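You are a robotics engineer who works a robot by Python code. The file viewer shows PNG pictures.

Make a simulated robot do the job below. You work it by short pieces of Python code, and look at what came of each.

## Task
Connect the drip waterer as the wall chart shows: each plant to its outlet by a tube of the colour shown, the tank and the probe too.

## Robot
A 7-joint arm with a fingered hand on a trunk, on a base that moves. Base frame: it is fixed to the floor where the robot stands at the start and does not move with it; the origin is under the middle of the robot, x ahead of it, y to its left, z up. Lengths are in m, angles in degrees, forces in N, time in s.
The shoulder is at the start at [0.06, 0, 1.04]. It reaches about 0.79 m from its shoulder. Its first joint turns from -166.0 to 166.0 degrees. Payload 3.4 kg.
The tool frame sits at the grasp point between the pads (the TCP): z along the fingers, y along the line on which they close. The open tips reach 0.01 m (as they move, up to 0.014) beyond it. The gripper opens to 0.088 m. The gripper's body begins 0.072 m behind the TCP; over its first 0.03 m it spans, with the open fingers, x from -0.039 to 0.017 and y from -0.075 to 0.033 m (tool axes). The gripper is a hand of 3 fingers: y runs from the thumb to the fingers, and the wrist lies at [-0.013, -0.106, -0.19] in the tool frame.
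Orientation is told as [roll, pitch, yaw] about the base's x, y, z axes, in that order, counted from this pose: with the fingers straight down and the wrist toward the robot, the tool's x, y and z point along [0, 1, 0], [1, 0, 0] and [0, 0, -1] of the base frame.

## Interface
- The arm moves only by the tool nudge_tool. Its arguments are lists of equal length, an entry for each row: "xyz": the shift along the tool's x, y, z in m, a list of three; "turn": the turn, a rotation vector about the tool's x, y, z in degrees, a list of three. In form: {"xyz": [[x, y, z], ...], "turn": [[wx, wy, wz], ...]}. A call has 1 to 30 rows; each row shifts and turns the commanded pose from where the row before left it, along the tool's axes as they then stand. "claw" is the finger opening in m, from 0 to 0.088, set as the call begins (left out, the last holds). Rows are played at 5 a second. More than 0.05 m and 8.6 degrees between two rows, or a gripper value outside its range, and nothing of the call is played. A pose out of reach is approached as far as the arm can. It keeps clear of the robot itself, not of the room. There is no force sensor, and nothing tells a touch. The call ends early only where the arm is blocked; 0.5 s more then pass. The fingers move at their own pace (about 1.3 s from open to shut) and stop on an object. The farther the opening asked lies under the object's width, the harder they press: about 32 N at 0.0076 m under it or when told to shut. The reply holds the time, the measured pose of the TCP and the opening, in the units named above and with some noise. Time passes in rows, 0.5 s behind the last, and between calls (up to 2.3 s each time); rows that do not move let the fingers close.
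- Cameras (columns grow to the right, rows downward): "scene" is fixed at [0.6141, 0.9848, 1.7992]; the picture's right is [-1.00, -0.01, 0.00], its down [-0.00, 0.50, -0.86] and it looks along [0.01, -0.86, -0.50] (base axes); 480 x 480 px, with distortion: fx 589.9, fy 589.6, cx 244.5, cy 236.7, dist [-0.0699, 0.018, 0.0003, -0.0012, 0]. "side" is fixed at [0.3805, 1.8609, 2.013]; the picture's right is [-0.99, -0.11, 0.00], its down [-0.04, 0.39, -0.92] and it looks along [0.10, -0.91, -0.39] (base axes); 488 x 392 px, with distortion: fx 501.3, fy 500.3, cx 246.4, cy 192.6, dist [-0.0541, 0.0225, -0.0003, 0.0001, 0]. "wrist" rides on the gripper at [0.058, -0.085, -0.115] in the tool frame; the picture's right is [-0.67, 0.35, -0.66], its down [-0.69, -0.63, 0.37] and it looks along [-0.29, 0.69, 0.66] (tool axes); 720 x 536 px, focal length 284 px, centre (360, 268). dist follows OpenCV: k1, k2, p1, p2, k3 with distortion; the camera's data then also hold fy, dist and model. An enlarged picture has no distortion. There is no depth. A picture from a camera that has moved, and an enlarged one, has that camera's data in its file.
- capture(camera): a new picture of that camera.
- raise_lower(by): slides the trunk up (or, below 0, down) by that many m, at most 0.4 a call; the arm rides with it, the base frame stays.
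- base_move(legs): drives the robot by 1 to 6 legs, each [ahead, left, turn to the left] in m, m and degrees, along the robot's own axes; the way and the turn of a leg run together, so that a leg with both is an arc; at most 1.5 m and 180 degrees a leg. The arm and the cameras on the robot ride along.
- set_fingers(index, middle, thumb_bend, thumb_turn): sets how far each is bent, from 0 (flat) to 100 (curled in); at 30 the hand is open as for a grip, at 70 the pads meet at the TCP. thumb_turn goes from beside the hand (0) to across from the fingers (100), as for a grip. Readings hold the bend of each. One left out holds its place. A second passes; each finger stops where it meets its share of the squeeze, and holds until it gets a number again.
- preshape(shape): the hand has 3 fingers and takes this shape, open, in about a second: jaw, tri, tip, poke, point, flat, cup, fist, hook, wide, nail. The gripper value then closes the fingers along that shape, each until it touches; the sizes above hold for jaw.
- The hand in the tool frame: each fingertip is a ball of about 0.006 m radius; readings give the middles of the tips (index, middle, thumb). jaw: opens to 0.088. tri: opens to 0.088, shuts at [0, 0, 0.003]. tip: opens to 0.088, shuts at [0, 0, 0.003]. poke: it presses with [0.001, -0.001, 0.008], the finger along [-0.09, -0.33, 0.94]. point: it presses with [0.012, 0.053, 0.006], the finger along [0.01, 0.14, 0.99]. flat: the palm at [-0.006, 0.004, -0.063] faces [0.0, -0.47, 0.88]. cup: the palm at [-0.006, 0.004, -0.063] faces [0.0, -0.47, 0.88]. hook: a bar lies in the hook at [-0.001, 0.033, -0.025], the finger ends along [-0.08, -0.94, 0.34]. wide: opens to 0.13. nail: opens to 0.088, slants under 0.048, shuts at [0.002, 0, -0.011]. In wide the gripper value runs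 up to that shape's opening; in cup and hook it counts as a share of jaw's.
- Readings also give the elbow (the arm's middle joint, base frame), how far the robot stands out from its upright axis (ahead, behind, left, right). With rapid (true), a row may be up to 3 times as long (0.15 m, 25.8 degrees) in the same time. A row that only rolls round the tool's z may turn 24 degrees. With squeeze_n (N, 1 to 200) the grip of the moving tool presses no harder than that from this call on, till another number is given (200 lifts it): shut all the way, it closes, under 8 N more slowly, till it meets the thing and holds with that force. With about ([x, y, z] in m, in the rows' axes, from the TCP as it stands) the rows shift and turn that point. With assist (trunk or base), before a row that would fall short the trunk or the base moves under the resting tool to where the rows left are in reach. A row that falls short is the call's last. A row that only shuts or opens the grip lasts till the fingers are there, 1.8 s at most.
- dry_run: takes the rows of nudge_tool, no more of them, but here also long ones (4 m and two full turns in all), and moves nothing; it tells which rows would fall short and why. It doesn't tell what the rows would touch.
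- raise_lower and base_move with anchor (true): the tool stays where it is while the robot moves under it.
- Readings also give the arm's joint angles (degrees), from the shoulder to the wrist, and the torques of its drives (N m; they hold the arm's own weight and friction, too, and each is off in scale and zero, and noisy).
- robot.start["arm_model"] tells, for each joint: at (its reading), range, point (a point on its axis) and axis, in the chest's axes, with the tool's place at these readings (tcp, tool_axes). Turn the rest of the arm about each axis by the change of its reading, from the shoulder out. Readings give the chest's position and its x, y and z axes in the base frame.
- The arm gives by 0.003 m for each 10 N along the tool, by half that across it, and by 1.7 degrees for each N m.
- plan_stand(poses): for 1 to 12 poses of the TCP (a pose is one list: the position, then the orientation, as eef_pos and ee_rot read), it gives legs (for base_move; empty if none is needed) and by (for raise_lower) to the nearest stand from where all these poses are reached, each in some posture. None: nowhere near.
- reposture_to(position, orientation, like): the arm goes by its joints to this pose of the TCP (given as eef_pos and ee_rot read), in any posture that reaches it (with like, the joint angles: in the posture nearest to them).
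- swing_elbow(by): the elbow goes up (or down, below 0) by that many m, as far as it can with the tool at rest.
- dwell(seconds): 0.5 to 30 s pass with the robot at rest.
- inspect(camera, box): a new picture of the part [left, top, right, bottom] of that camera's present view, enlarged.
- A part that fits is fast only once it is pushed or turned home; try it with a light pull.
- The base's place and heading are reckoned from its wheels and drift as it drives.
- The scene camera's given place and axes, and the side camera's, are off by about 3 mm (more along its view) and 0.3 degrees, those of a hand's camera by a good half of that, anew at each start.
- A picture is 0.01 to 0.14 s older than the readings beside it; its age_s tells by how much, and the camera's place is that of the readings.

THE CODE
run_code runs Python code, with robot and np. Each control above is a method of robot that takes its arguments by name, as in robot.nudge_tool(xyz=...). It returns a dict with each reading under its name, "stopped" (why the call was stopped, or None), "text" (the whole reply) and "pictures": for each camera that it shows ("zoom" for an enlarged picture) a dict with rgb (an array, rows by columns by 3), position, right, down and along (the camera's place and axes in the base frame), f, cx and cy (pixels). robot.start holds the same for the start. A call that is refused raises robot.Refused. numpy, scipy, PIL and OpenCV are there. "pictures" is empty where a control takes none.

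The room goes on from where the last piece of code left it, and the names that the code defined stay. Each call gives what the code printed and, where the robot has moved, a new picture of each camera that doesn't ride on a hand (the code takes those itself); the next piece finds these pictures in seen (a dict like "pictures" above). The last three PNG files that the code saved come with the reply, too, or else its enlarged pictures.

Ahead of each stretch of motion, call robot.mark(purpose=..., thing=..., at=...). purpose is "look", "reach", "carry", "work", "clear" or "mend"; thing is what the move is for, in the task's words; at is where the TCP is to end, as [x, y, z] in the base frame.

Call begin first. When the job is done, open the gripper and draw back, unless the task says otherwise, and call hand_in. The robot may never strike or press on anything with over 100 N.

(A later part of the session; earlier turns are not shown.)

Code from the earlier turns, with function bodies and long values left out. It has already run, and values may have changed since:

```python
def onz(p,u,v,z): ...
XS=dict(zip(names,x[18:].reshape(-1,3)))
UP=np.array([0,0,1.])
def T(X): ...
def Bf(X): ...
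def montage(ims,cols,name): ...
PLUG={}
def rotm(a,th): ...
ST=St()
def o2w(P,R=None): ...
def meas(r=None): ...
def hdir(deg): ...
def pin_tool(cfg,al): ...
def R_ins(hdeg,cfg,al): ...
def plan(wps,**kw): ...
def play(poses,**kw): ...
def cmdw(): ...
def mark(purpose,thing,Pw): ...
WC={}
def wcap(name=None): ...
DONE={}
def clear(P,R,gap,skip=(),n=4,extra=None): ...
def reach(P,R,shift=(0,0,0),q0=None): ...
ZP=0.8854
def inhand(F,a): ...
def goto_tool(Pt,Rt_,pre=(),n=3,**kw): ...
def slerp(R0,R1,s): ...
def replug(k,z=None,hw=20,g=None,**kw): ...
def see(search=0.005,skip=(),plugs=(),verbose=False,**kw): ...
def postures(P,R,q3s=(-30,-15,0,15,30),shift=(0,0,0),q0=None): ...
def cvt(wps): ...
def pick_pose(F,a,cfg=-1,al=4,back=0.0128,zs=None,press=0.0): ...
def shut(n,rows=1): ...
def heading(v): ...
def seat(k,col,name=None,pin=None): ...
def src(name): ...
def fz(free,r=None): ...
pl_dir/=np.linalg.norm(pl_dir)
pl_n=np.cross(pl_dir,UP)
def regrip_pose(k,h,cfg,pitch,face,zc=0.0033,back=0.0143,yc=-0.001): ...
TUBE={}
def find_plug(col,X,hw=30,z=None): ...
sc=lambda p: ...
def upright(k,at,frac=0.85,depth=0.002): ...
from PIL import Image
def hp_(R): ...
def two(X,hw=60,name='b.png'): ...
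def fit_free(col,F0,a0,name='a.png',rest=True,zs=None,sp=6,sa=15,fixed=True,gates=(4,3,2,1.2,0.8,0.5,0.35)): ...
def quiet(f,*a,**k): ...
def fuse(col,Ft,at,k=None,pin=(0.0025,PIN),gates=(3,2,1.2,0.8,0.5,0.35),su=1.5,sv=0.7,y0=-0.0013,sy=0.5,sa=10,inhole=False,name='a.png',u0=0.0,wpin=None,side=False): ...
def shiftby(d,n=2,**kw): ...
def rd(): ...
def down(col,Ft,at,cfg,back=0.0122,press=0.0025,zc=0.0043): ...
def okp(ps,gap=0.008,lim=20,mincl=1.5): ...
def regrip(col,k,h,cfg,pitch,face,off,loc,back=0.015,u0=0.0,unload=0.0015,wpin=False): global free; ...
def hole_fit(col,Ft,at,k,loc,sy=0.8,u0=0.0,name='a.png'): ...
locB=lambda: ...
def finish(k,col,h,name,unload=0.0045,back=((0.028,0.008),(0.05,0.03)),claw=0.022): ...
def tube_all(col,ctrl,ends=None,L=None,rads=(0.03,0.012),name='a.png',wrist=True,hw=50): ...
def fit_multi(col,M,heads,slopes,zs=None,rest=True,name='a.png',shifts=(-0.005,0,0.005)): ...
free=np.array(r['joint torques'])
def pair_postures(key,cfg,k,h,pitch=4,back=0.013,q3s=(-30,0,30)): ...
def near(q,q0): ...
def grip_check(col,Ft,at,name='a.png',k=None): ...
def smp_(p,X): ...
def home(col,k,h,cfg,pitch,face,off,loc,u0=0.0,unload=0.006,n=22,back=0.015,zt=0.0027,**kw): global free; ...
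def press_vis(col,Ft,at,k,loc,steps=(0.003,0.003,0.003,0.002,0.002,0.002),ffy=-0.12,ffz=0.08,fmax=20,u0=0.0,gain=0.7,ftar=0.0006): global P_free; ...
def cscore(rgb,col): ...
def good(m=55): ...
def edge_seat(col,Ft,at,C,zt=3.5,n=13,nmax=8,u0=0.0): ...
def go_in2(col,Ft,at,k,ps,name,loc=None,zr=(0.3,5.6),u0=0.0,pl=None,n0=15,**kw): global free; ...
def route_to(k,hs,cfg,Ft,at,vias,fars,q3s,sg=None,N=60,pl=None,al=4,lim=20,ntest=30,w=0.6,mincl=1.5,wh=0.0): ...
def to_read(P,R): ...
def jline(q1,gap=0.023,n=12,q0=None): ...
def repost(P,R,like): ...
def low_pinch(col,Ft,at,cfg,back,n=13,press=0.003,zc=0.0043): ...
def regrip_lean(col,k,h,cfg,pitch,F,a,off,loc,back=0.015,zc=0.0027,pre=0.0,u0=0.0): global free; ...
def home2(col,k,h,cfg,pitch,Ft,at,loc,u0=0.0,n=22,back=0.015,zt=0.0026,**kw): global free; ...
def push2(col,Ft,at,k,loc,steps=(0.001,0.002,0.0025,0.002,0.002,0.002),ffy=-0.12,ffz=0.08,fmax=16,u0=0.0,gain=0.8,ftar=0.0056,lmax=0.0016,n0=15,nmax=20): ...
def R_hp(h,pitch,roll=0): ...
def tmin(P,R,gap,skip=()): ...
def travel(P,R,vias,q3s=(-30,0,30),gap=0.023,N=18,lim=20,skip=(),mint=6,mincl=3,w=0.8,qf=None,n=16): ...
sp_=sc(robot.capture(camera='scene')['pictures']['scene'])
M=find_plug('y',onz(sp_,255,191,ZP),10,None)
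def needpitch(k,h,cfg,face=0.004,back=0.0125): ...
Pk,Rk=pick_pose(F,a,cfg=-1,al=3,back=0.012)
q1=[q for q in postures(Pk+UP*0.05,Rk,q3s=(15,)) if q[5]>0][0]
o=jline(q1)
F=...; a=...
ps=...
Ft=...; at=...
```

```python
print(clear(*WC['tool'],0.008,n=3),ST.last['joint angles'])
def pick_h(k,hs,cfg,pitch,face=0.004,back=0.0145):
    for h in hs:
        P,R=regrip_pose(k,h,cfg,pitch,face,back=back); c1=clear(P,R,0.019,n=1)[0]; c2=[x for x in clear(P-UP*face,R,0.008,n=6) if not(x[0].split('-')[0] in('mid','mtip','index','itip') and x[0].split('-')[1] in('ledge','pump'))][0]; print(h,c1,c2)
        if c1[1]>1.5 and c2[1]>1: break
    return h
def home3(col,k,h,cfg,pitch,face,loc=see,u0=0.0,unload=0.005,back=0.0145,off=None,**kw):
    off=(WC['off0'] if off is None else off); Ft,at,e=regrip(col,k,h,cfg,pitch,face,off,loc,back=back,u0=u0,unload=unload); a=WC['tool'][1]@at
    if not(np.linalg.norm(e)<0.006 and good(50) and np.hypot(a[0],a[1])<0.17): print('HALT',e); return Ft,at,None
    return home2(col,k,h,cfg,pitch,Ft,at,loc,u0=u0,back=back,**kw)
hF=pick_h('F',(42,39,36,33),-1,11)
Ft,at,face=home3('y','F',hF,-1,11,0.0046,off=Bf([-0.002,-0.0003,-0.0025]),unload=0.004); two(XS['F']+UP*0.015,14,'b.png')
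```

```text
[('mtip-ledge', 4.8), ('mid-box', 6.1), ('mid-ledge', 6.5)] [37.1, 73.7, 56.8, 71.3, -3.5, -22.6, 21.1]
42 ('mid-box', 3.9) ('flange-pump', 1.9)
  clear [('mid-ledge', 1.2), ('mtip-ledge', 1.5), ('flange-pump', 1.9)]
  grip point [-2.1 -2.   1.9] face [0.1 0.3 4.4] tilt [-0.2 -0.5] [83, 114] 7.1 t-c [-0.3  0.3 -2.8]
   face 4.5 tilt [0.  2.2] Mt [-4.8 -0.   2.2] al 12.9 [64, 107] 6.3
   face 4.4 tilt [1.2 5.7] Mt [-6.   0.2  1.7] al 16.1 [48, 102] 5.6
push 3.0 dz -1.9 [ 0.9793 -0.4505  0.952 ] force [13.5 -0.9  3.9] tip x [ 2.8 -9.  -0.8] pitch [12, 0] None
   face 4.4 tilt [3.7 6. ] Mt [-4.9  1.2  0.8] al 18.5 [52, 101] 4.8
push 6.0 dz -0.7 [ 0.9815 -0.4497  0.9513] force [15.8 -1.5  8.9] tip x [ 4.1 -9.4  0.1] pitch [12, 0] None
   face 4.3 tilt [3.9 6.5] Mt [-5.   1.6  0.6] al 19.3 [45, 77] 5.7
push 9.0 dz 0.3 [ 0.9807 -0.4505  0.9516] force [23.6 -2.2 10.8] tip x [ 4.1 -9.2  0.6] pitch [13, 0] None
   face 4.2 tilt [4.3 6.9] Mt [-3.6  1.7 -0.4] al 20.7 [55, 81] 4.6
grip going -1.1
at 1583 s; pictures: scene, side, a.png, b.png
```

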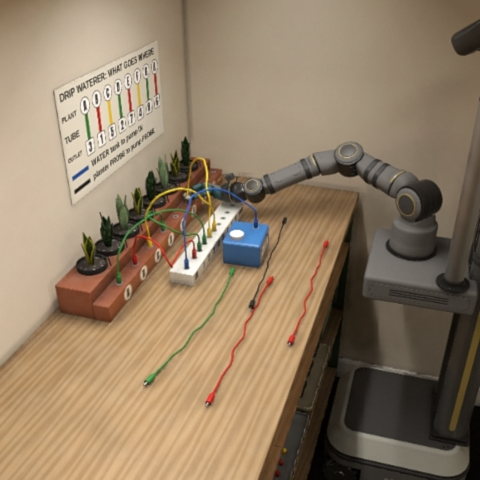

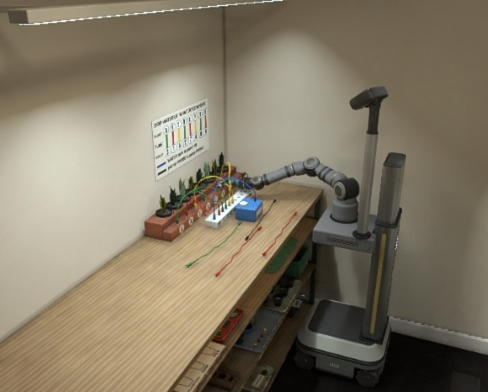

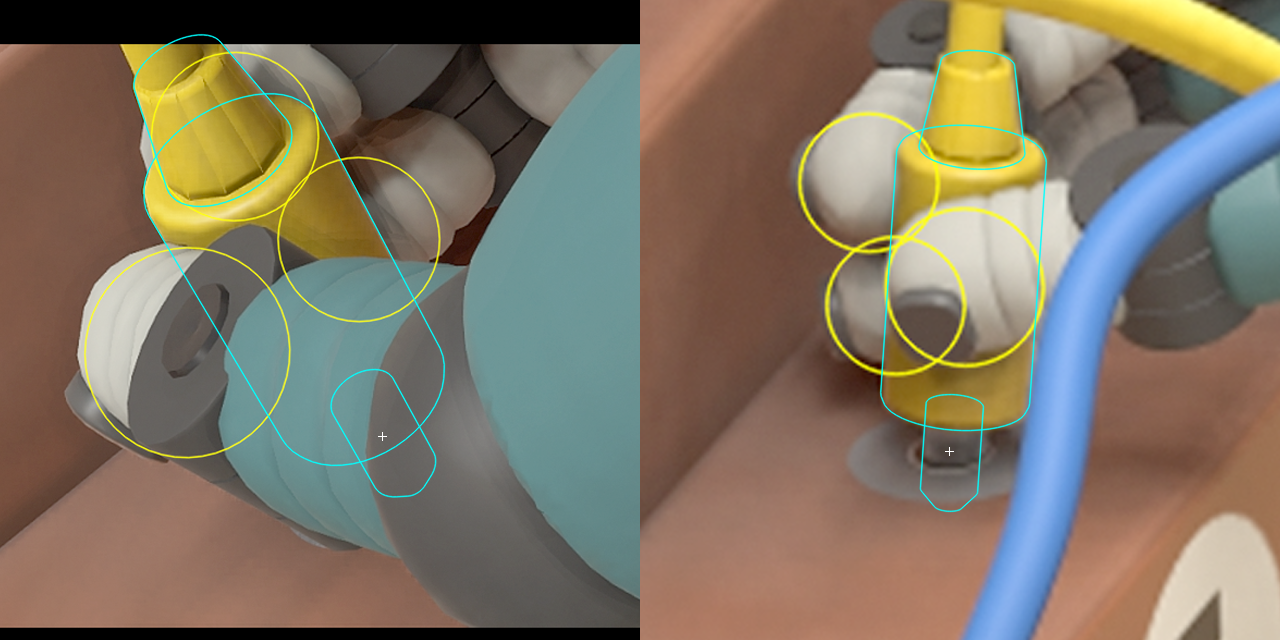

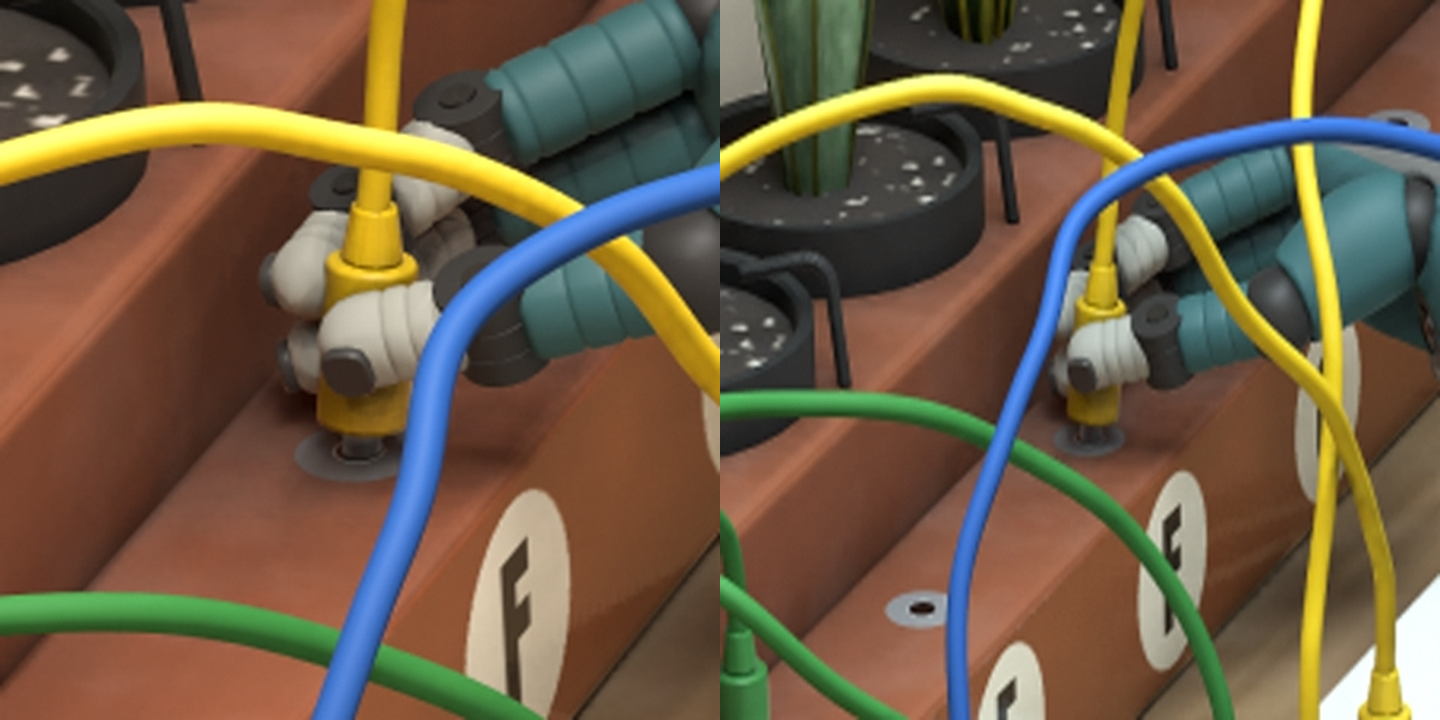

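```python
def zeff(Ft,at): return Ft[2]+(0.0005-Ft[0])*at[2]/at[0]
def home2(col,k,h,cfg,pitch,Ft,at,loc,u0=0.0,n=22,back=0.015,zt=0.0029,**kw):
    """hand open round the standing plug (Ft,at fitted): centre, close, upright, press"""
    global free
    Pw,Rw=WC['tool']; Fw,aw=Pw+Rw@Ft,Rw@at; R0=R_ins(h,cfg,pitch); lean=-(aw@hdir(h)); G=Fw-back*aw
    if lean<0: G=G+hdir(h)*(-lean)*0.02*0.75; Rg=R0
    else: Rg=R_ins(h,cfg,pitch+np.degrees(lean)*0.85)
    Pg=G-Rg@np.array([-0.002,-0.0008,zt-cfg*0.0025*np.tan(np.radians(pitch))])
    for tr in range(3):
        r=quiet(goto_tool,Pg,Rg,n=2); free=np.array(r['joint torques'])
        quiet(shut,8); quiet(loc); Ft,at=inhand(Fw,aw); Ft,at,a,face=hole_fit(col,Ft,at,k,loc,u0=u0,sy=1.5); z=zeff(Ft,at); print('   zeff',round(z*1000,1))
        if 0.0019<z<0.0043 or tr==2 or not good(45): break
        Pw,Rw=WC['tool']; Fw,aw=Pw+Rw@Ft,Rw@at; Pc,Rc=cmdw(); r=quiet(play,plan([(Pc,Rc,2)]),claw=0.018,squeeze_n=7); Pg=Pw+Rw[:,2]*(z-0.0031)*0.8; Rg=Rw
    if not(0.0012<z<0.0049 and good(45)): print('HALT z'); return Ft,at,None
    quiet(shut,14); a=WC['tool'][1]@at
    if np.hypot(a[0],a[1])>0.045:
        P2,R2=quiet(upright,k,at,frac=0.85,depth=0.001); r=quiet(play,plan([(P2,R2,2.5)])); Ft,at,a,face=hole_fit(col,Ft,at,k,loc,u0=u0); z=zeff(Ft,at)
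        if not 0.0008<z<0.005: print('HALT z2'); return Ft,at,None
    quiet(shut,n if 0.0018<z<0.0044 else 18)
    return press_vis(col,Ft,at,k,loc,u0=u0,**kw)
def press_vis(col,Ft,at,k,loc,steps=(0.003,0.003,0.003,0.002,0.002,0.002),ffy=-0.12,ffz=0.08,fmax=20,u0=0.0,gain=0.7,ftar=0.0006):
    global P_free
    P_free=(cmdw()[0].copy(),cmdw()[1].copy()); tot=0; Ft,at,a,face=hole_fit(col,Ft,at,k,loc,u0=u0)
    for s in steps:
        z=zeff(Ft,at)
        if not -0.0003<z<0.0056 or sum(WC['ne'])<40: print('grip going',round(z*1000,1)); break
        Pc,Rc=cmdw(); l=np.array([a[0],a[1],0])*(face+0.016)*gain; l*=min(1,0.0016/max(np.linalg.norm(l),1e-9)); hz=Rc[:,2]*[1,1,0]; hz/=np.linalg.norm(hz); w=Rc@np.array([-0.013,-0.106,-0.19]); ax=np.cross(w,UP); ax/=np.linalg.norm(ax)
        if (z-0.003)*(l@hz)<0 and abs(z-0.003)>0.0015: l=l-hz*(l@hz)*0.6
        z0=rd()[2]; r=quiet(play,plan([(Pc+l+s*(ffy*Rc[:,1]+ffz*hz-UP),rotm(ax,np.radians(s*1000*0.22))@Rc,1.5)])); tot+=s; f=fz(free)
        print('push',round(tot*1000,1),'dz',round((rd()[2]-z0)*1000,1),rd(),'force',f,'tip x',np.array(r['fingertips'])[:,0]*1000,'pitch',hp_(o2w(*meas())[1])[1:3],r['stopped'])
        Ft,at,a,face=hole_fit(col,Ft,at,k,loc,u0=u0)
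        if r['stopped'] or f[2]>fmax or face<ftar or np.hypot(a[0],a[1])>0.16: break
    WC['tot']=tot; return Ft,at,face
Ft,at,face=home3('y','F',42,-1,11,0.0044,off=Bf([-0.0008,0.0003,-0.0027]),unload=0.007,back=0.014); two(XS['F']+UP*0.015,14,'b.png')
```

```text
clear [('mid-ledge', 0.7), ('mtip-ledge', 1.0), ('flange-pump', 1.4)]
  grip point [-2.6 -1.4  0.3] face [-0.6 -0.3  4.4] tilt [4.2 3.5] [89, 115] 6.6 t-c [ 0.   0.8 -2.8]
   face 4.5 tilt [5.7 2.6] Mt [-3.6 -1.6  2.9] al 16.9 [65, 115] 6.2
   zeff 1.6
   face 4.5 tilt [3.3 2.7] Mt [-3.4 -0.3  5.9] al 15.2 [52, 109] 5.9
   zeff 4.8
   face 4.6 tilt [3.8 2.1] Mt [-3.6 -1.1  4.7] al 15.1 [60, 110] 5.6
   zeff 3.6
   face 4.6 tilt [ 1.4 -0.4] Mt [-3.8 -1.   5. ] al 15.3 [59, 104] 6.3
   face 4.8 tilt [0.3 1.2] Mt [-4.1 -0.8  5. ] al 15.5 [55, 111] 7.5
push 3.0 dz -1.2 [ 0.9801 -0.4541  0.9523] force [12.2 -1.1  3.1] tip x [  3.7 -10.5  -0.8] pitch [15, 0] None
   face 4.8 tilt [0.1 0.5] Mt [-2.9 -0.7  4.9] al 15.3 [62, 111] 7.6
push 6.0 dz -2.2 [ 0.9783 -0.4524  0.9501] force [13.6 -1.1  6.9] tip x [ 6.1 -8.7 -0.8] pitch [15, -1] None
   face 4.3 tilt [1.7 0.7] Mt [-2.2 -0.5  4.8] al 17.0 [62, 109] 7.9
push 9.0 dz -0.6 [ 0.9795 -0.4521  0.9495] force [17.3 -1.4  9.1] tip x [ 6.1 -8.5  0.8] pitch [16, -1] None
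   face 3.4 tilt [0.5 0. ] Mt [-1.8 -0.3  4.9] al 16.2 [62, 110] 7.5
push 11.0 dz -1.7 [ 0.9793 -0.4517  0.9478] force [15.5 -2.   6.7] tip x [ 6.1 -9.8  0.8] pitch [16, -1] None
   face 0.7 tilt [-0.3 -0.8] Mt [-1.9 -0.3  4.8] al 15.5 [61, 112] 7.9
push 13.0 dz -2.5 [ 0.9792 -0.4525  0.9453] force [15.7 -2.3  8.7] tip x [ 6.1 -9.3  0.8] pitch [17, -1] None
   face -0.5 tilt [-0.1 -0.1] Mt [-1.9 -0.3  4.8] al 16.2 [61, 111] 7.6
at 1604 s; pictures: scene, side, a.png, b.png
```

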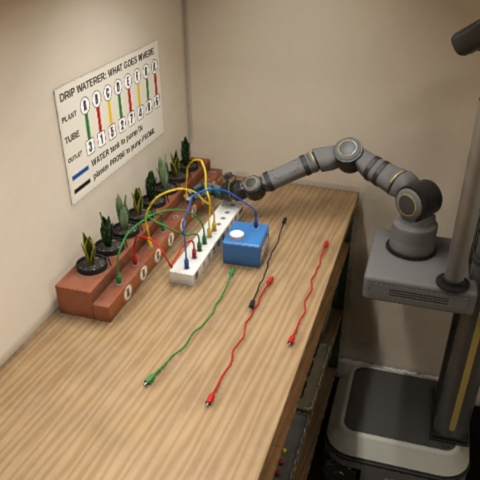

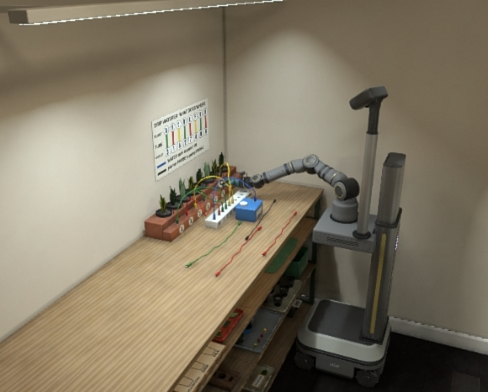

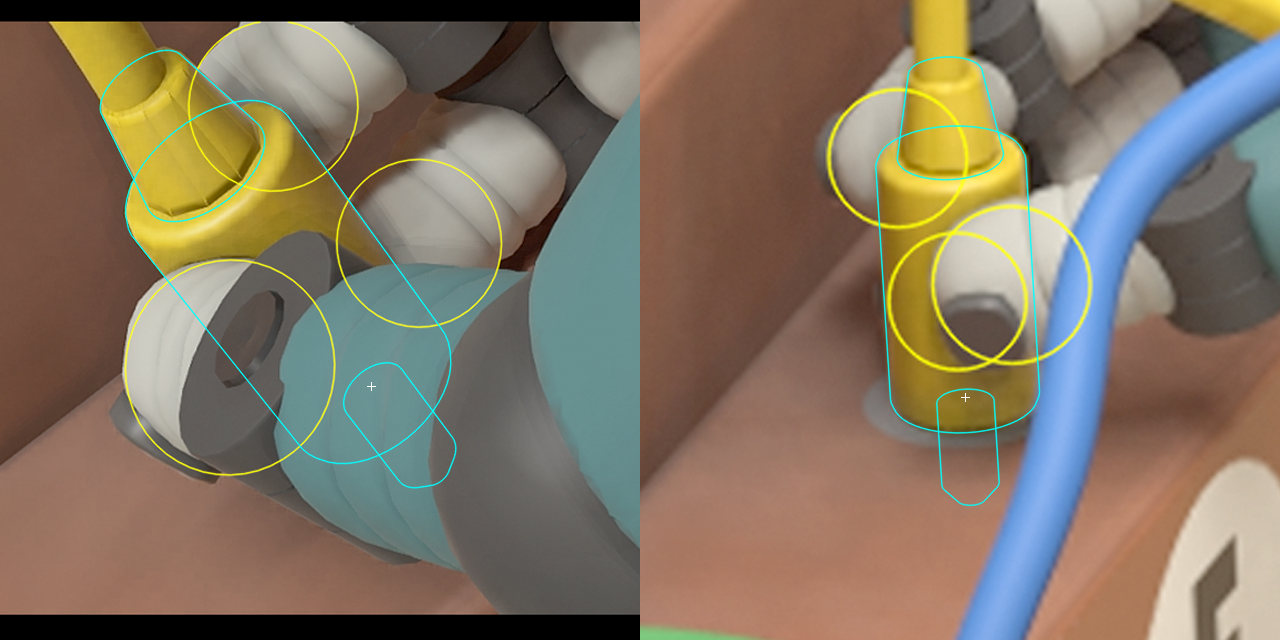

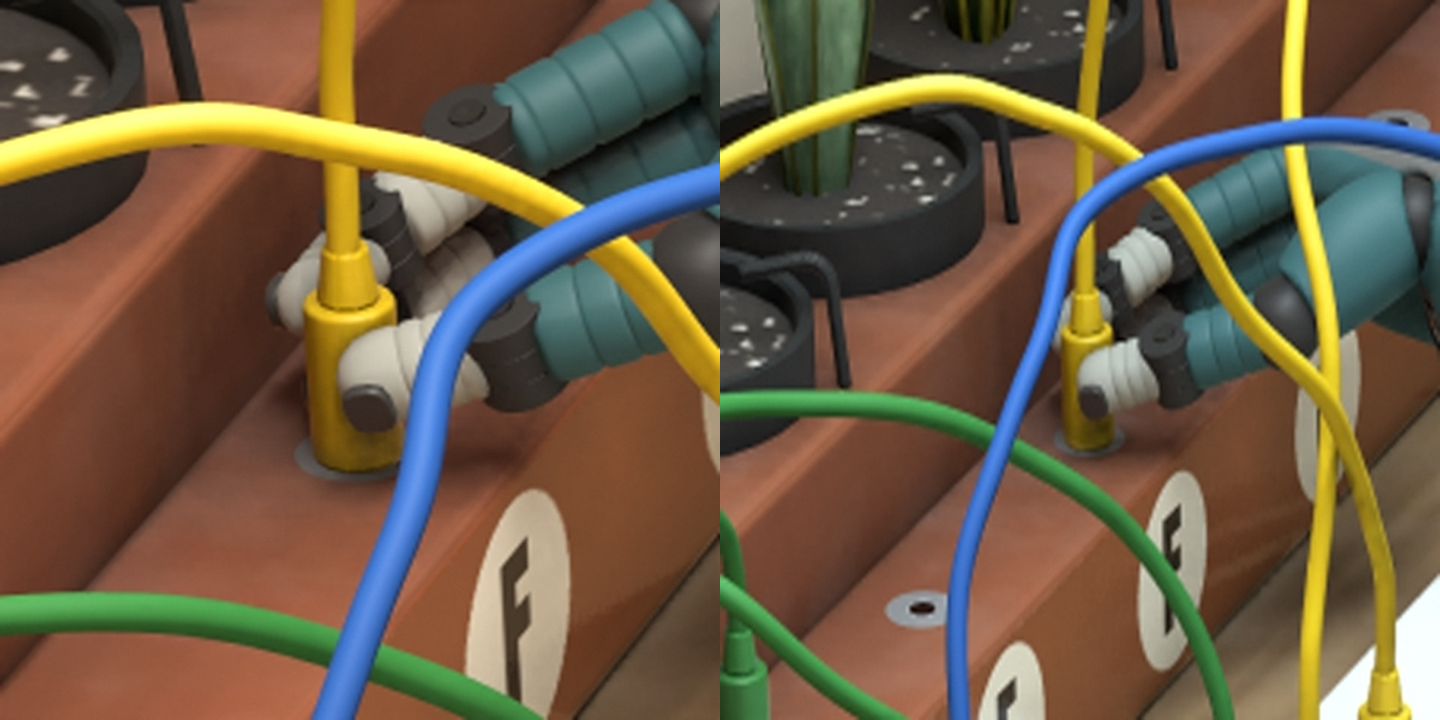

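```python
im=finish('F','y',42,'yellow plug in plant F',unload=0.009,back=((0.028,0.01),(0.06,0.03))); Image.fromarray(np.asarray(im)).save('c.png') if not isinstance(im,Image.Image) else im.save('c.png')
quiet(see); ctrl=[XS['4']+UP*0.032]+[Bf(x) for x in ([.85,-.29,1.0],[.87,-.33,1.05],[.90,-.38,1.10],[.94,-.43,1.11],[.975,-.45,1.07],[.982,-.451,1.01])]+[XS['F']+UP*0.032]
TUBE['y2']=quiet(tube_all,'y',ctrl,ends={0:ctrl[0],7:ctrl[-1]},L=0.41,rads=(0.03,0.015,0.008),name='b.png',wrist=False,hw=56); print(np.round(T(TUBE['y2'][::11]),3))
for h in (48,54,60):
    P,R=regrip_pose('5',h,-1,5,0.001,back=0.0145); print(h,[x for x in clear(P,R,0.02,n=8) if '5' not in x[0]][:3],tmin(P,R,0.02,('y1',)))
h5=54; P5,R5=regrip_pose('5',h5,-1,5,0.001,back=0.0145); Ppre=P5-hdir(h5)*0.03+UP*0.006; Pw,Rw=WC['tool']
ps=plan(cvt([(Bf([.875,-.47,.975]),slerp(Rw,R5,0.4),4),(Bf([.82,-.40,.965]),slerp(Rw,R5,0.8),4),(Ppre,R5,3)]))
if okp(ps,0.021):
    mark('reach','yellow plug in outlet 5',P5); r=quiet(play,ps,claw=0.021,squeeze_n=8); see(); print(r['joint angles']); wcap('a.png')
```

```text
unloaded [ 3.2 -2.  -1.8] pull dz 1.6 [-5.6 -0.7 -7.1]
F face - socket [-0.06 -0.06 -0.61] tilt [-1.4 -0.1] [148] [0.05 0.35 0.2  0.57 0.48]
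[[ 0.849 -0.284  0.956]
 [ 0.824 -0.279  0.992]
 [ 0.838 -0.302  0.984]
 [ 0.858 -0.321  1.002]
 [ 0.868 -0.334  1.06 ]
 [ 0.883 -0.359  1.109]
 [ 0.921 -0.397  1.11 ]
 [ 0.955 -0.418  1.071]
 [ 0.972 -0.424  1.014]
 [ 0.982 -0.449  0.96 ]]
48 [('thumb-tank', -7.3), ('mid-pump', -0.4), ('mtip-pump', 2.2)] (25.7, 'b1', 'cam')
54 [('thumb-tank', -2.4), ('palm-pump', -1.6), ('mid-pump', -0.4)] (30.1, 'y2', 'ttip')
60 [('palm-pump', -6.4), ('mid-pump', -0.4), ('mtip-pump', 2.2)] (31.5, 'y2', 'ttip')
qcost (np.float64(4.340494855541394), np.float64(138.1885945294202), np.float64(19.9), 8.974393851560198e-05, [59, 81, 69, 114, -22, -40, 28])
sim (13, [('thumb-tank', 4.5), ('mid-pump', 9.0), ('mtip-pump', 11.2), ('palm-pump', 17.2), ('ttip-tank', 24.0)], [59, 81, 69, 114, -22, -40, 28], 0.0001)
tubes {'g3': ('ttip', 89.4), 'y1': ('ttip', 24.1), 'g1': ('ttip', 130.1), 'b1': ('cam', 69.4), 'y2': ('ttip', 47.4)}
loc [] cost 0 tool-reading mm [-1.1  1.5 -1.4] tool-cmd [-0.8  3.5 -2.9] sd [1. 1. 1.] rot [0. 0. 0.]
[58.5, 81.8, 69.3, 114.4, -21.6, -40.6, 26.4]
at 1613 s; pictures: scene, side, c.png, b.png, a.png
```

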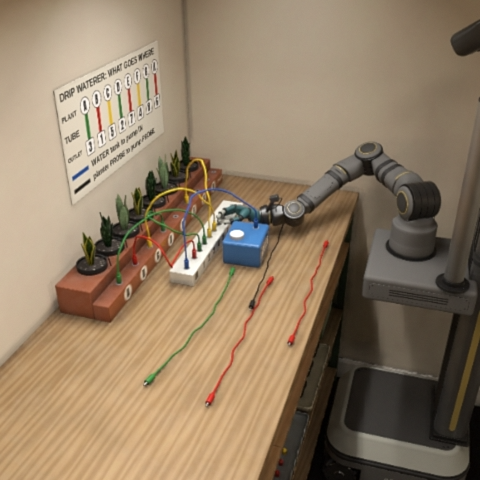

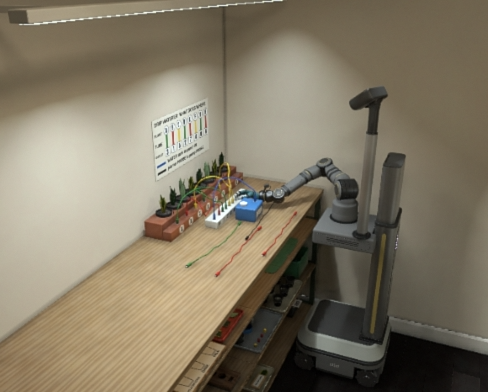

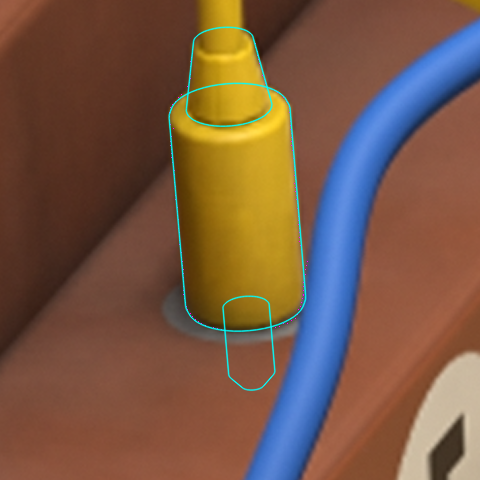

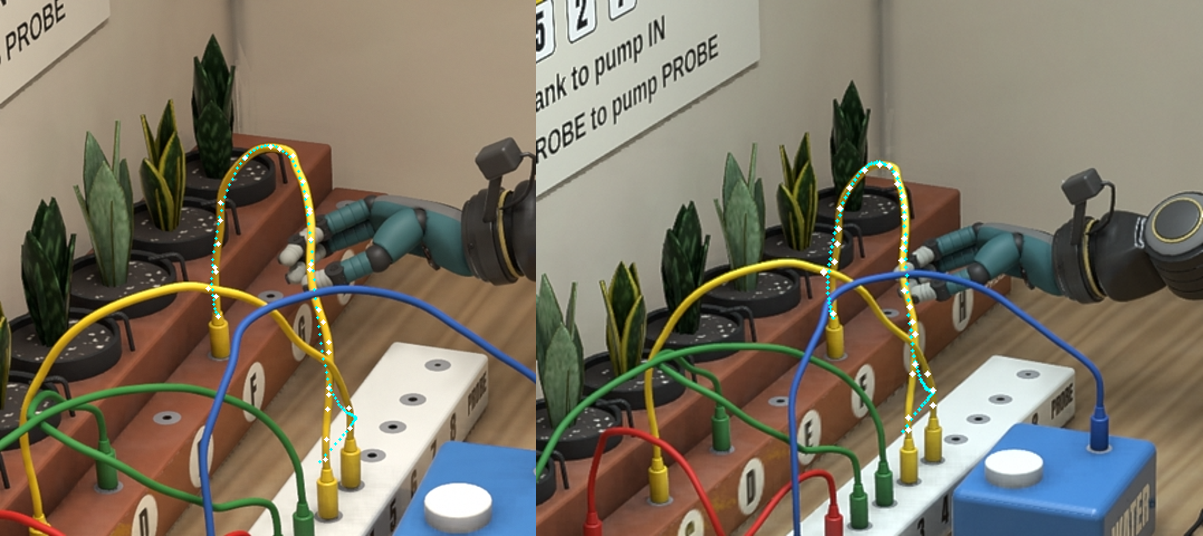

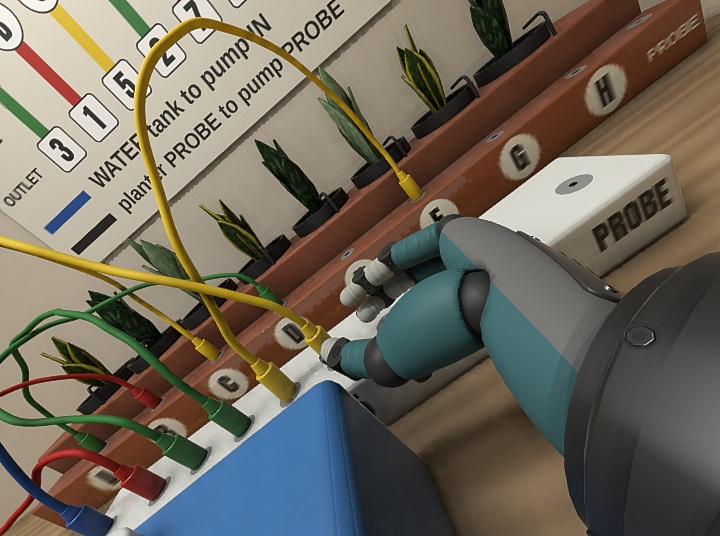

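```python
Cn=[]
for h in (54,58,62,66,70):
    for p_ in (8,11,14):
        P,R=regrip_pose('5',h,-1,p_,0.0012,back=0.0145); c=[x for x in clear(P,R,0.019,n=10) if '5' not in x[0] and x[0] not in('mid-pump','mtip-pump')][0]; Cn.append((min(c[1],4)-0.1*p_-0.02*h,h,p_,c))
Cn.sort(key=lambda x:-x[0]); print(Cn[:3]); _,h5,p5,c=Cn[0]
def grip_standing(col,k,h,cfg,pitch,face,off,loc=see,back=0.0145,u0=0.0):
    global free
    P,R=regrip_pose(k,h,cfg,pitch,face,zc=0.003,back=back); r=quiet(play,plan([(P-off-hdir(h)*0.014+UP*0.003,R,3),(P-off+UP*0.001,R,3)]),claw=0.019,squeeze_n=7); free=np.array(r['joint torques']); quiet(loc)
    Ft,at=inhand(XS[k]+UP*face,-UP); Ft,at=quiet(fuse,col,Ft,at,k=k,gates=(2.5,2,1.5,1.2,0.8,0.5,0.35),wpin=False,sy=3,sv=1.5,inhole=True,u0=u0); Pw,Rw=WC['tool']
    print('  grip point',np.round((Ft-back*at)*1000,1),'face',np.round(T(Pw+Rw@Ft-XS[k])*1000,1),'tilt',np.round(np.degrees(T(Rw@at)[:2]),1),WC['ne'],round(WC['so'].cost,1),'t-c',np.round(T(Pw-cmdw()[0])*1000,1),r['stopped']); return Ft,at
if c[1]>1:
    Ft,at=grip_standing('y','5',h5,-1,p5,0.0012,Bf([-0.0008,0.002,-0.0028]))
    if good(60) and np.linalg.norm(Ft-0.0145*at-[-0.002,0,0.003])<0.005:
        mark('work','yellow plug in outlet 5',XS['5']+UP*0.015); Ft,at,face=home2('y','5',h5,-1,p5,Ft,at,see,back=0.0145,ftar=-0.0002,fmax=16,steps=(0.003,0.003,0.003,0.002,0.002))
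    two(XS['5']+UP*0.015,14,'b.png')
```

```text
[(1.3599999999999997, 62, 14, ('thumb-tank', 4.8)), (1.2799999999999996, 66, 14, ('palm-pump', 5.8)), (1.1999999999999995, 70, 14, ('palm-pump', 5.8))]
  grip point [-3.3 -1.   4.7] face [-0.2  0.1  0.9] tilt [1.2 1.6] [48, 93] 8.0 t-c [-1.9  0.6 -2.4] None
   face 0.6 tilt [3.1 1.1] Mt [-4.2 -1.3  2.9] al 16.1 [42, 67] 6.3
   zeff 1.5
   face 0.8 tilt [1.4 3.4] Mt [-5.2 -0.6  3.2] al 17.3 [37, 69] 6.0
   zeff 1.4
   face 0.7 tilt [-0.4  4.6] Mt [-4.9 -0.4  5. ] al 17.7 [37, 73] 5.8
   zeff 3.3
   face 0.6 tilt [2.2 3.2] Mt [-4.6 -0.5  4.7] al 20.8 [37, 73] 5.7
   face 1.2 tilt [0.5 2.7] Mt [-6.4  0.7  4.7] al 19.7 [31, 60] 6.4
push 3.0 dz -0.5 [ 0.844 -0.325  0.939] force [ 1.1 -1.6  7.1] tip x [ 3.2 -9.5 -0.5] pitch [17, 2] None
   face 1.1 tilt [1.1 2.2] Mt [-5.6  0.6  4.5] al 19.8 [31, 67] 6.7
push 6.0 dz -0.7 [ 0.8445 -0.3244  0.9383] force [ 4.3 -0.9 10.7] tip x [ 3.2 -9.5 -0.1] pitch [18, 2] None
   face 0.5 tilt [1.9 0.9] Mt [-4.9  0.7  4.3] al 19.8 [29, 62] 4.9
push 9.0 dz -1.0 [ 0.8446 -0.3246  0.9373] force [ 6.3 -1.  16.1] tip x [ 3.2 -9.  -0.1] pitch [19, 2] None
   face -0.1 tilt [ 0.8 -0.2] Mt [-4.4  0.7  4.5] al 18.7 [33, 54] 5.9
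at 1631 s; pictures: scene, side, a.png, b.png
```

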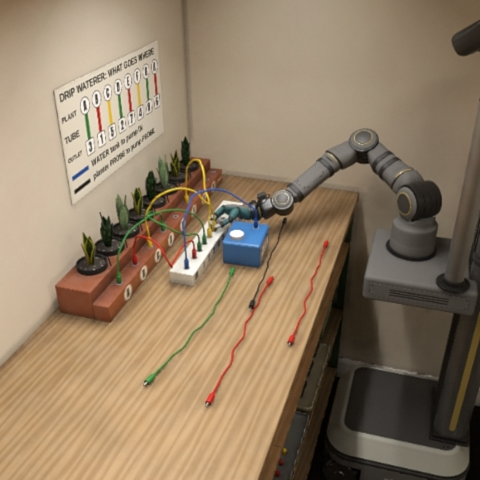

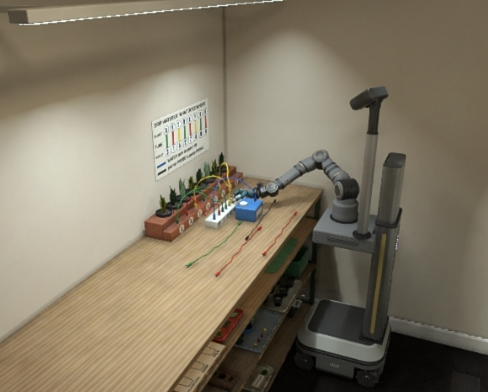

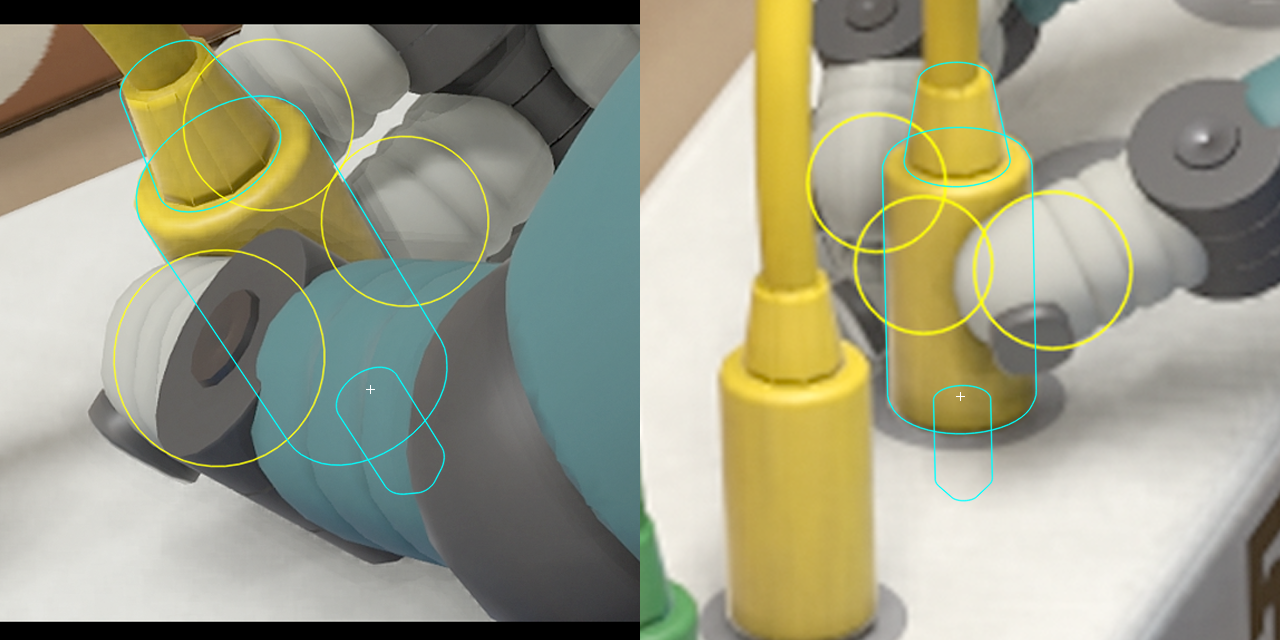

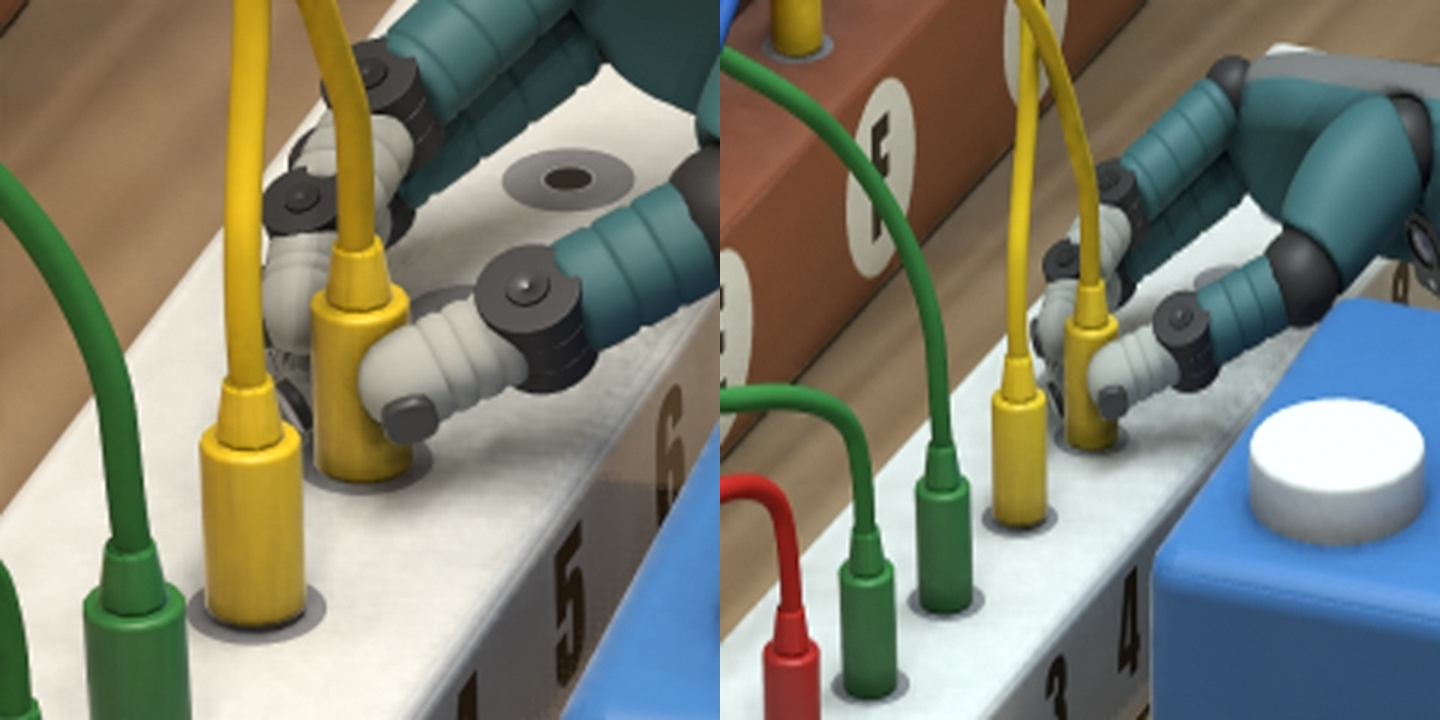

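```python
r=shiftby(UP*0.008,2); print(fz(free)); Pc,Rc=cmdw(); mark('clear','yellow plug in outlet 5',Pc-hdir(62)*0.07+UP*0.04)
r=quiet(play,plan([(Pc,Rc,2),(Pc-hdir(62)*0.028+UP*0.01,Rc,2.5),(Pc-hdir(62)*0.07+UP*0.04,Rc,2.5)]),claw=0.019,squeeze_n=8); quiet(see); print(r['joint angles'])
montage([seat('5','y'),seat('4','y')]+[replug(k,hw=16) for k in ('r3b','r3a','r2b','g2b')],3,'a.png')
DONE['6']='r'
for h in (42,46,50,54):
    print(h,[(p_,[x for x in clear(*regrip_pose('E',h,-1,p_,0.002,back=0.014),0.019,n=6) if 'ledge' not in x[0]][:2]) for p_ in (10,16)])
DONE.pop('6')
C=pair_postures('r3b',1,'6',27,pitch=10); C2=pair_postures('r3b',1,'H',-25,pitch=6); C3=pair_postures('r3a',1,'H',-25,pitch=6); C4=pair_postures('r3a',1,'6',27,pitch=10); C5=pair_postures('r2b',-1,'H',25); C6=pair_postures('r2b',-1,'E',46,pitch=10); two(Bf([.66,-.25,.90]),80,'b.png')
```

```text
[1.8 0.2 3.4]
[67.6, 63.6, 73.0, 116.2, -14.1, -19.4, 25.4]
5 face - socket [-0.08 -0.02 -0.65] tilt [ 1.5 -0.4] [106] [0.06 0.35 0.22 0.57 0.5 ]
4 face - socket [-0.27 -0.12 -0.27] tilt [-0.3  0.3] [118] [0.07 0.35 0.23 0.58 0.51]
r3b [ 0.5171 -0.4074  0.8853] yaw -90.6 pitch -0.6 [111] 6.3
r3a [0.5192 0.074  0.8854] yaw 86.9 pitch 0.3 [121] 6.4
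r2b [ 0.6273 -0.1744  0.8854] yaw -95.8 pitch -0.1 [113] 12.6
g2b [ 0.7424 -0.1874  0.8853] yaw -83.2 pitch -0.4 [115] 8.8
42 [(10, [('flange-plug6', -4.5), ('flange-tube6', -2.9)]), (16, [('flange-tube6', -4.0), ('flange-plug6', -0.8)])]
46 [(10, [('flange-pump', 1.2), ('mid-box', 1.9)]), (16, [('mid-box', 2.3), ('mid-pots', 3.3)])]
50 [(10, [('mid-box', 0.1), ('mid-pots', 1.1)]), (16, [('mid-box', 0.5), ('mid-pots', 1.5)])]
54 [(10, [('mid-box', -1.7), ('mid-pots', -0.7)]), (16, [('mid-box', -1.3), ('mid-pots', -0.3)])]
2 6 [(650, [16, 18, 30, 117, -1, 84, -163], [12, 49, 0, 87, -86, -75, -39]), (653, [16, 18, 30, 117, -1, 84, -163], [33, 54, 30, 87, -105, -60, -38]), (685, [16, 18, 30, 117, -1, 84, -163], [33, 54, 30, 87, 75, 60, 142])]
2 6 [(634, [16, 18, 30, 117, -1, 84, -163], [37, 69, 30, 57, -76, -31, -49]), (637, [16, 18, 30, 117, -1, 84, -163], [22, 65, 0, 57, -57, -42, -41]), (683, [16, 18, 30, 117, -1, 84, -163], [7, 69, -30, 57, -40, -51, -30])]
5 6 [(509, [-74, 49, 0, 64, -40, 63, 95], [22, 65, 0, 57, 123, 42, 139]), (528, [-91, 52, -30, 64, -14, 58, 84], [7, 69, -30, 57, 140, 51, 150]), (531, [-58, 52, 30, 64, -64, 72, 103], [37, 69, 30, 57, 104, 31, 131])]
5 6 [(462, [-74, 49, 0, 64, -40, 63, 95], [12, 49, 0, 87, 94, 75, 141]), (481, [-58, 52, 30, 64, -64, 72, 103], [33, 54, 30, 87, 75, 60, 142]), (490, [-58, 52, 30, 64, -64, 72, 103], [12, 49, 0, 87, 94, 75, 141])]
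6 4 [(421, [-49, 21, 0, 108, -49, 41, 90], [20, 66, 0, 61, -14, -35, 98]), (433, [-23, 24, 30, 108, -62, 48, 97], [20, 66, 0, 61, -14, -35, 98]), (444, [-23, 24, 30, 108, -62, 48, 97], [36, 70, 30, 61, -19, -31, 75])]
6 3 [(375, [-49, 21, 0, 108, -49, 41, 90], [-3, 58, 0, 71, -10, -32, 92]), (397, [-23, 24, 30, 108, -62, 48, 97], [-3, 58, 0, 71, -10, -32, 92]), (425, [-23, 24, 30, 108, -62, 48, 97], [15, 63, 30, 71, -9, -30, 64])]
at 1635 s; pictures: scene, side, a.png, b.png
```

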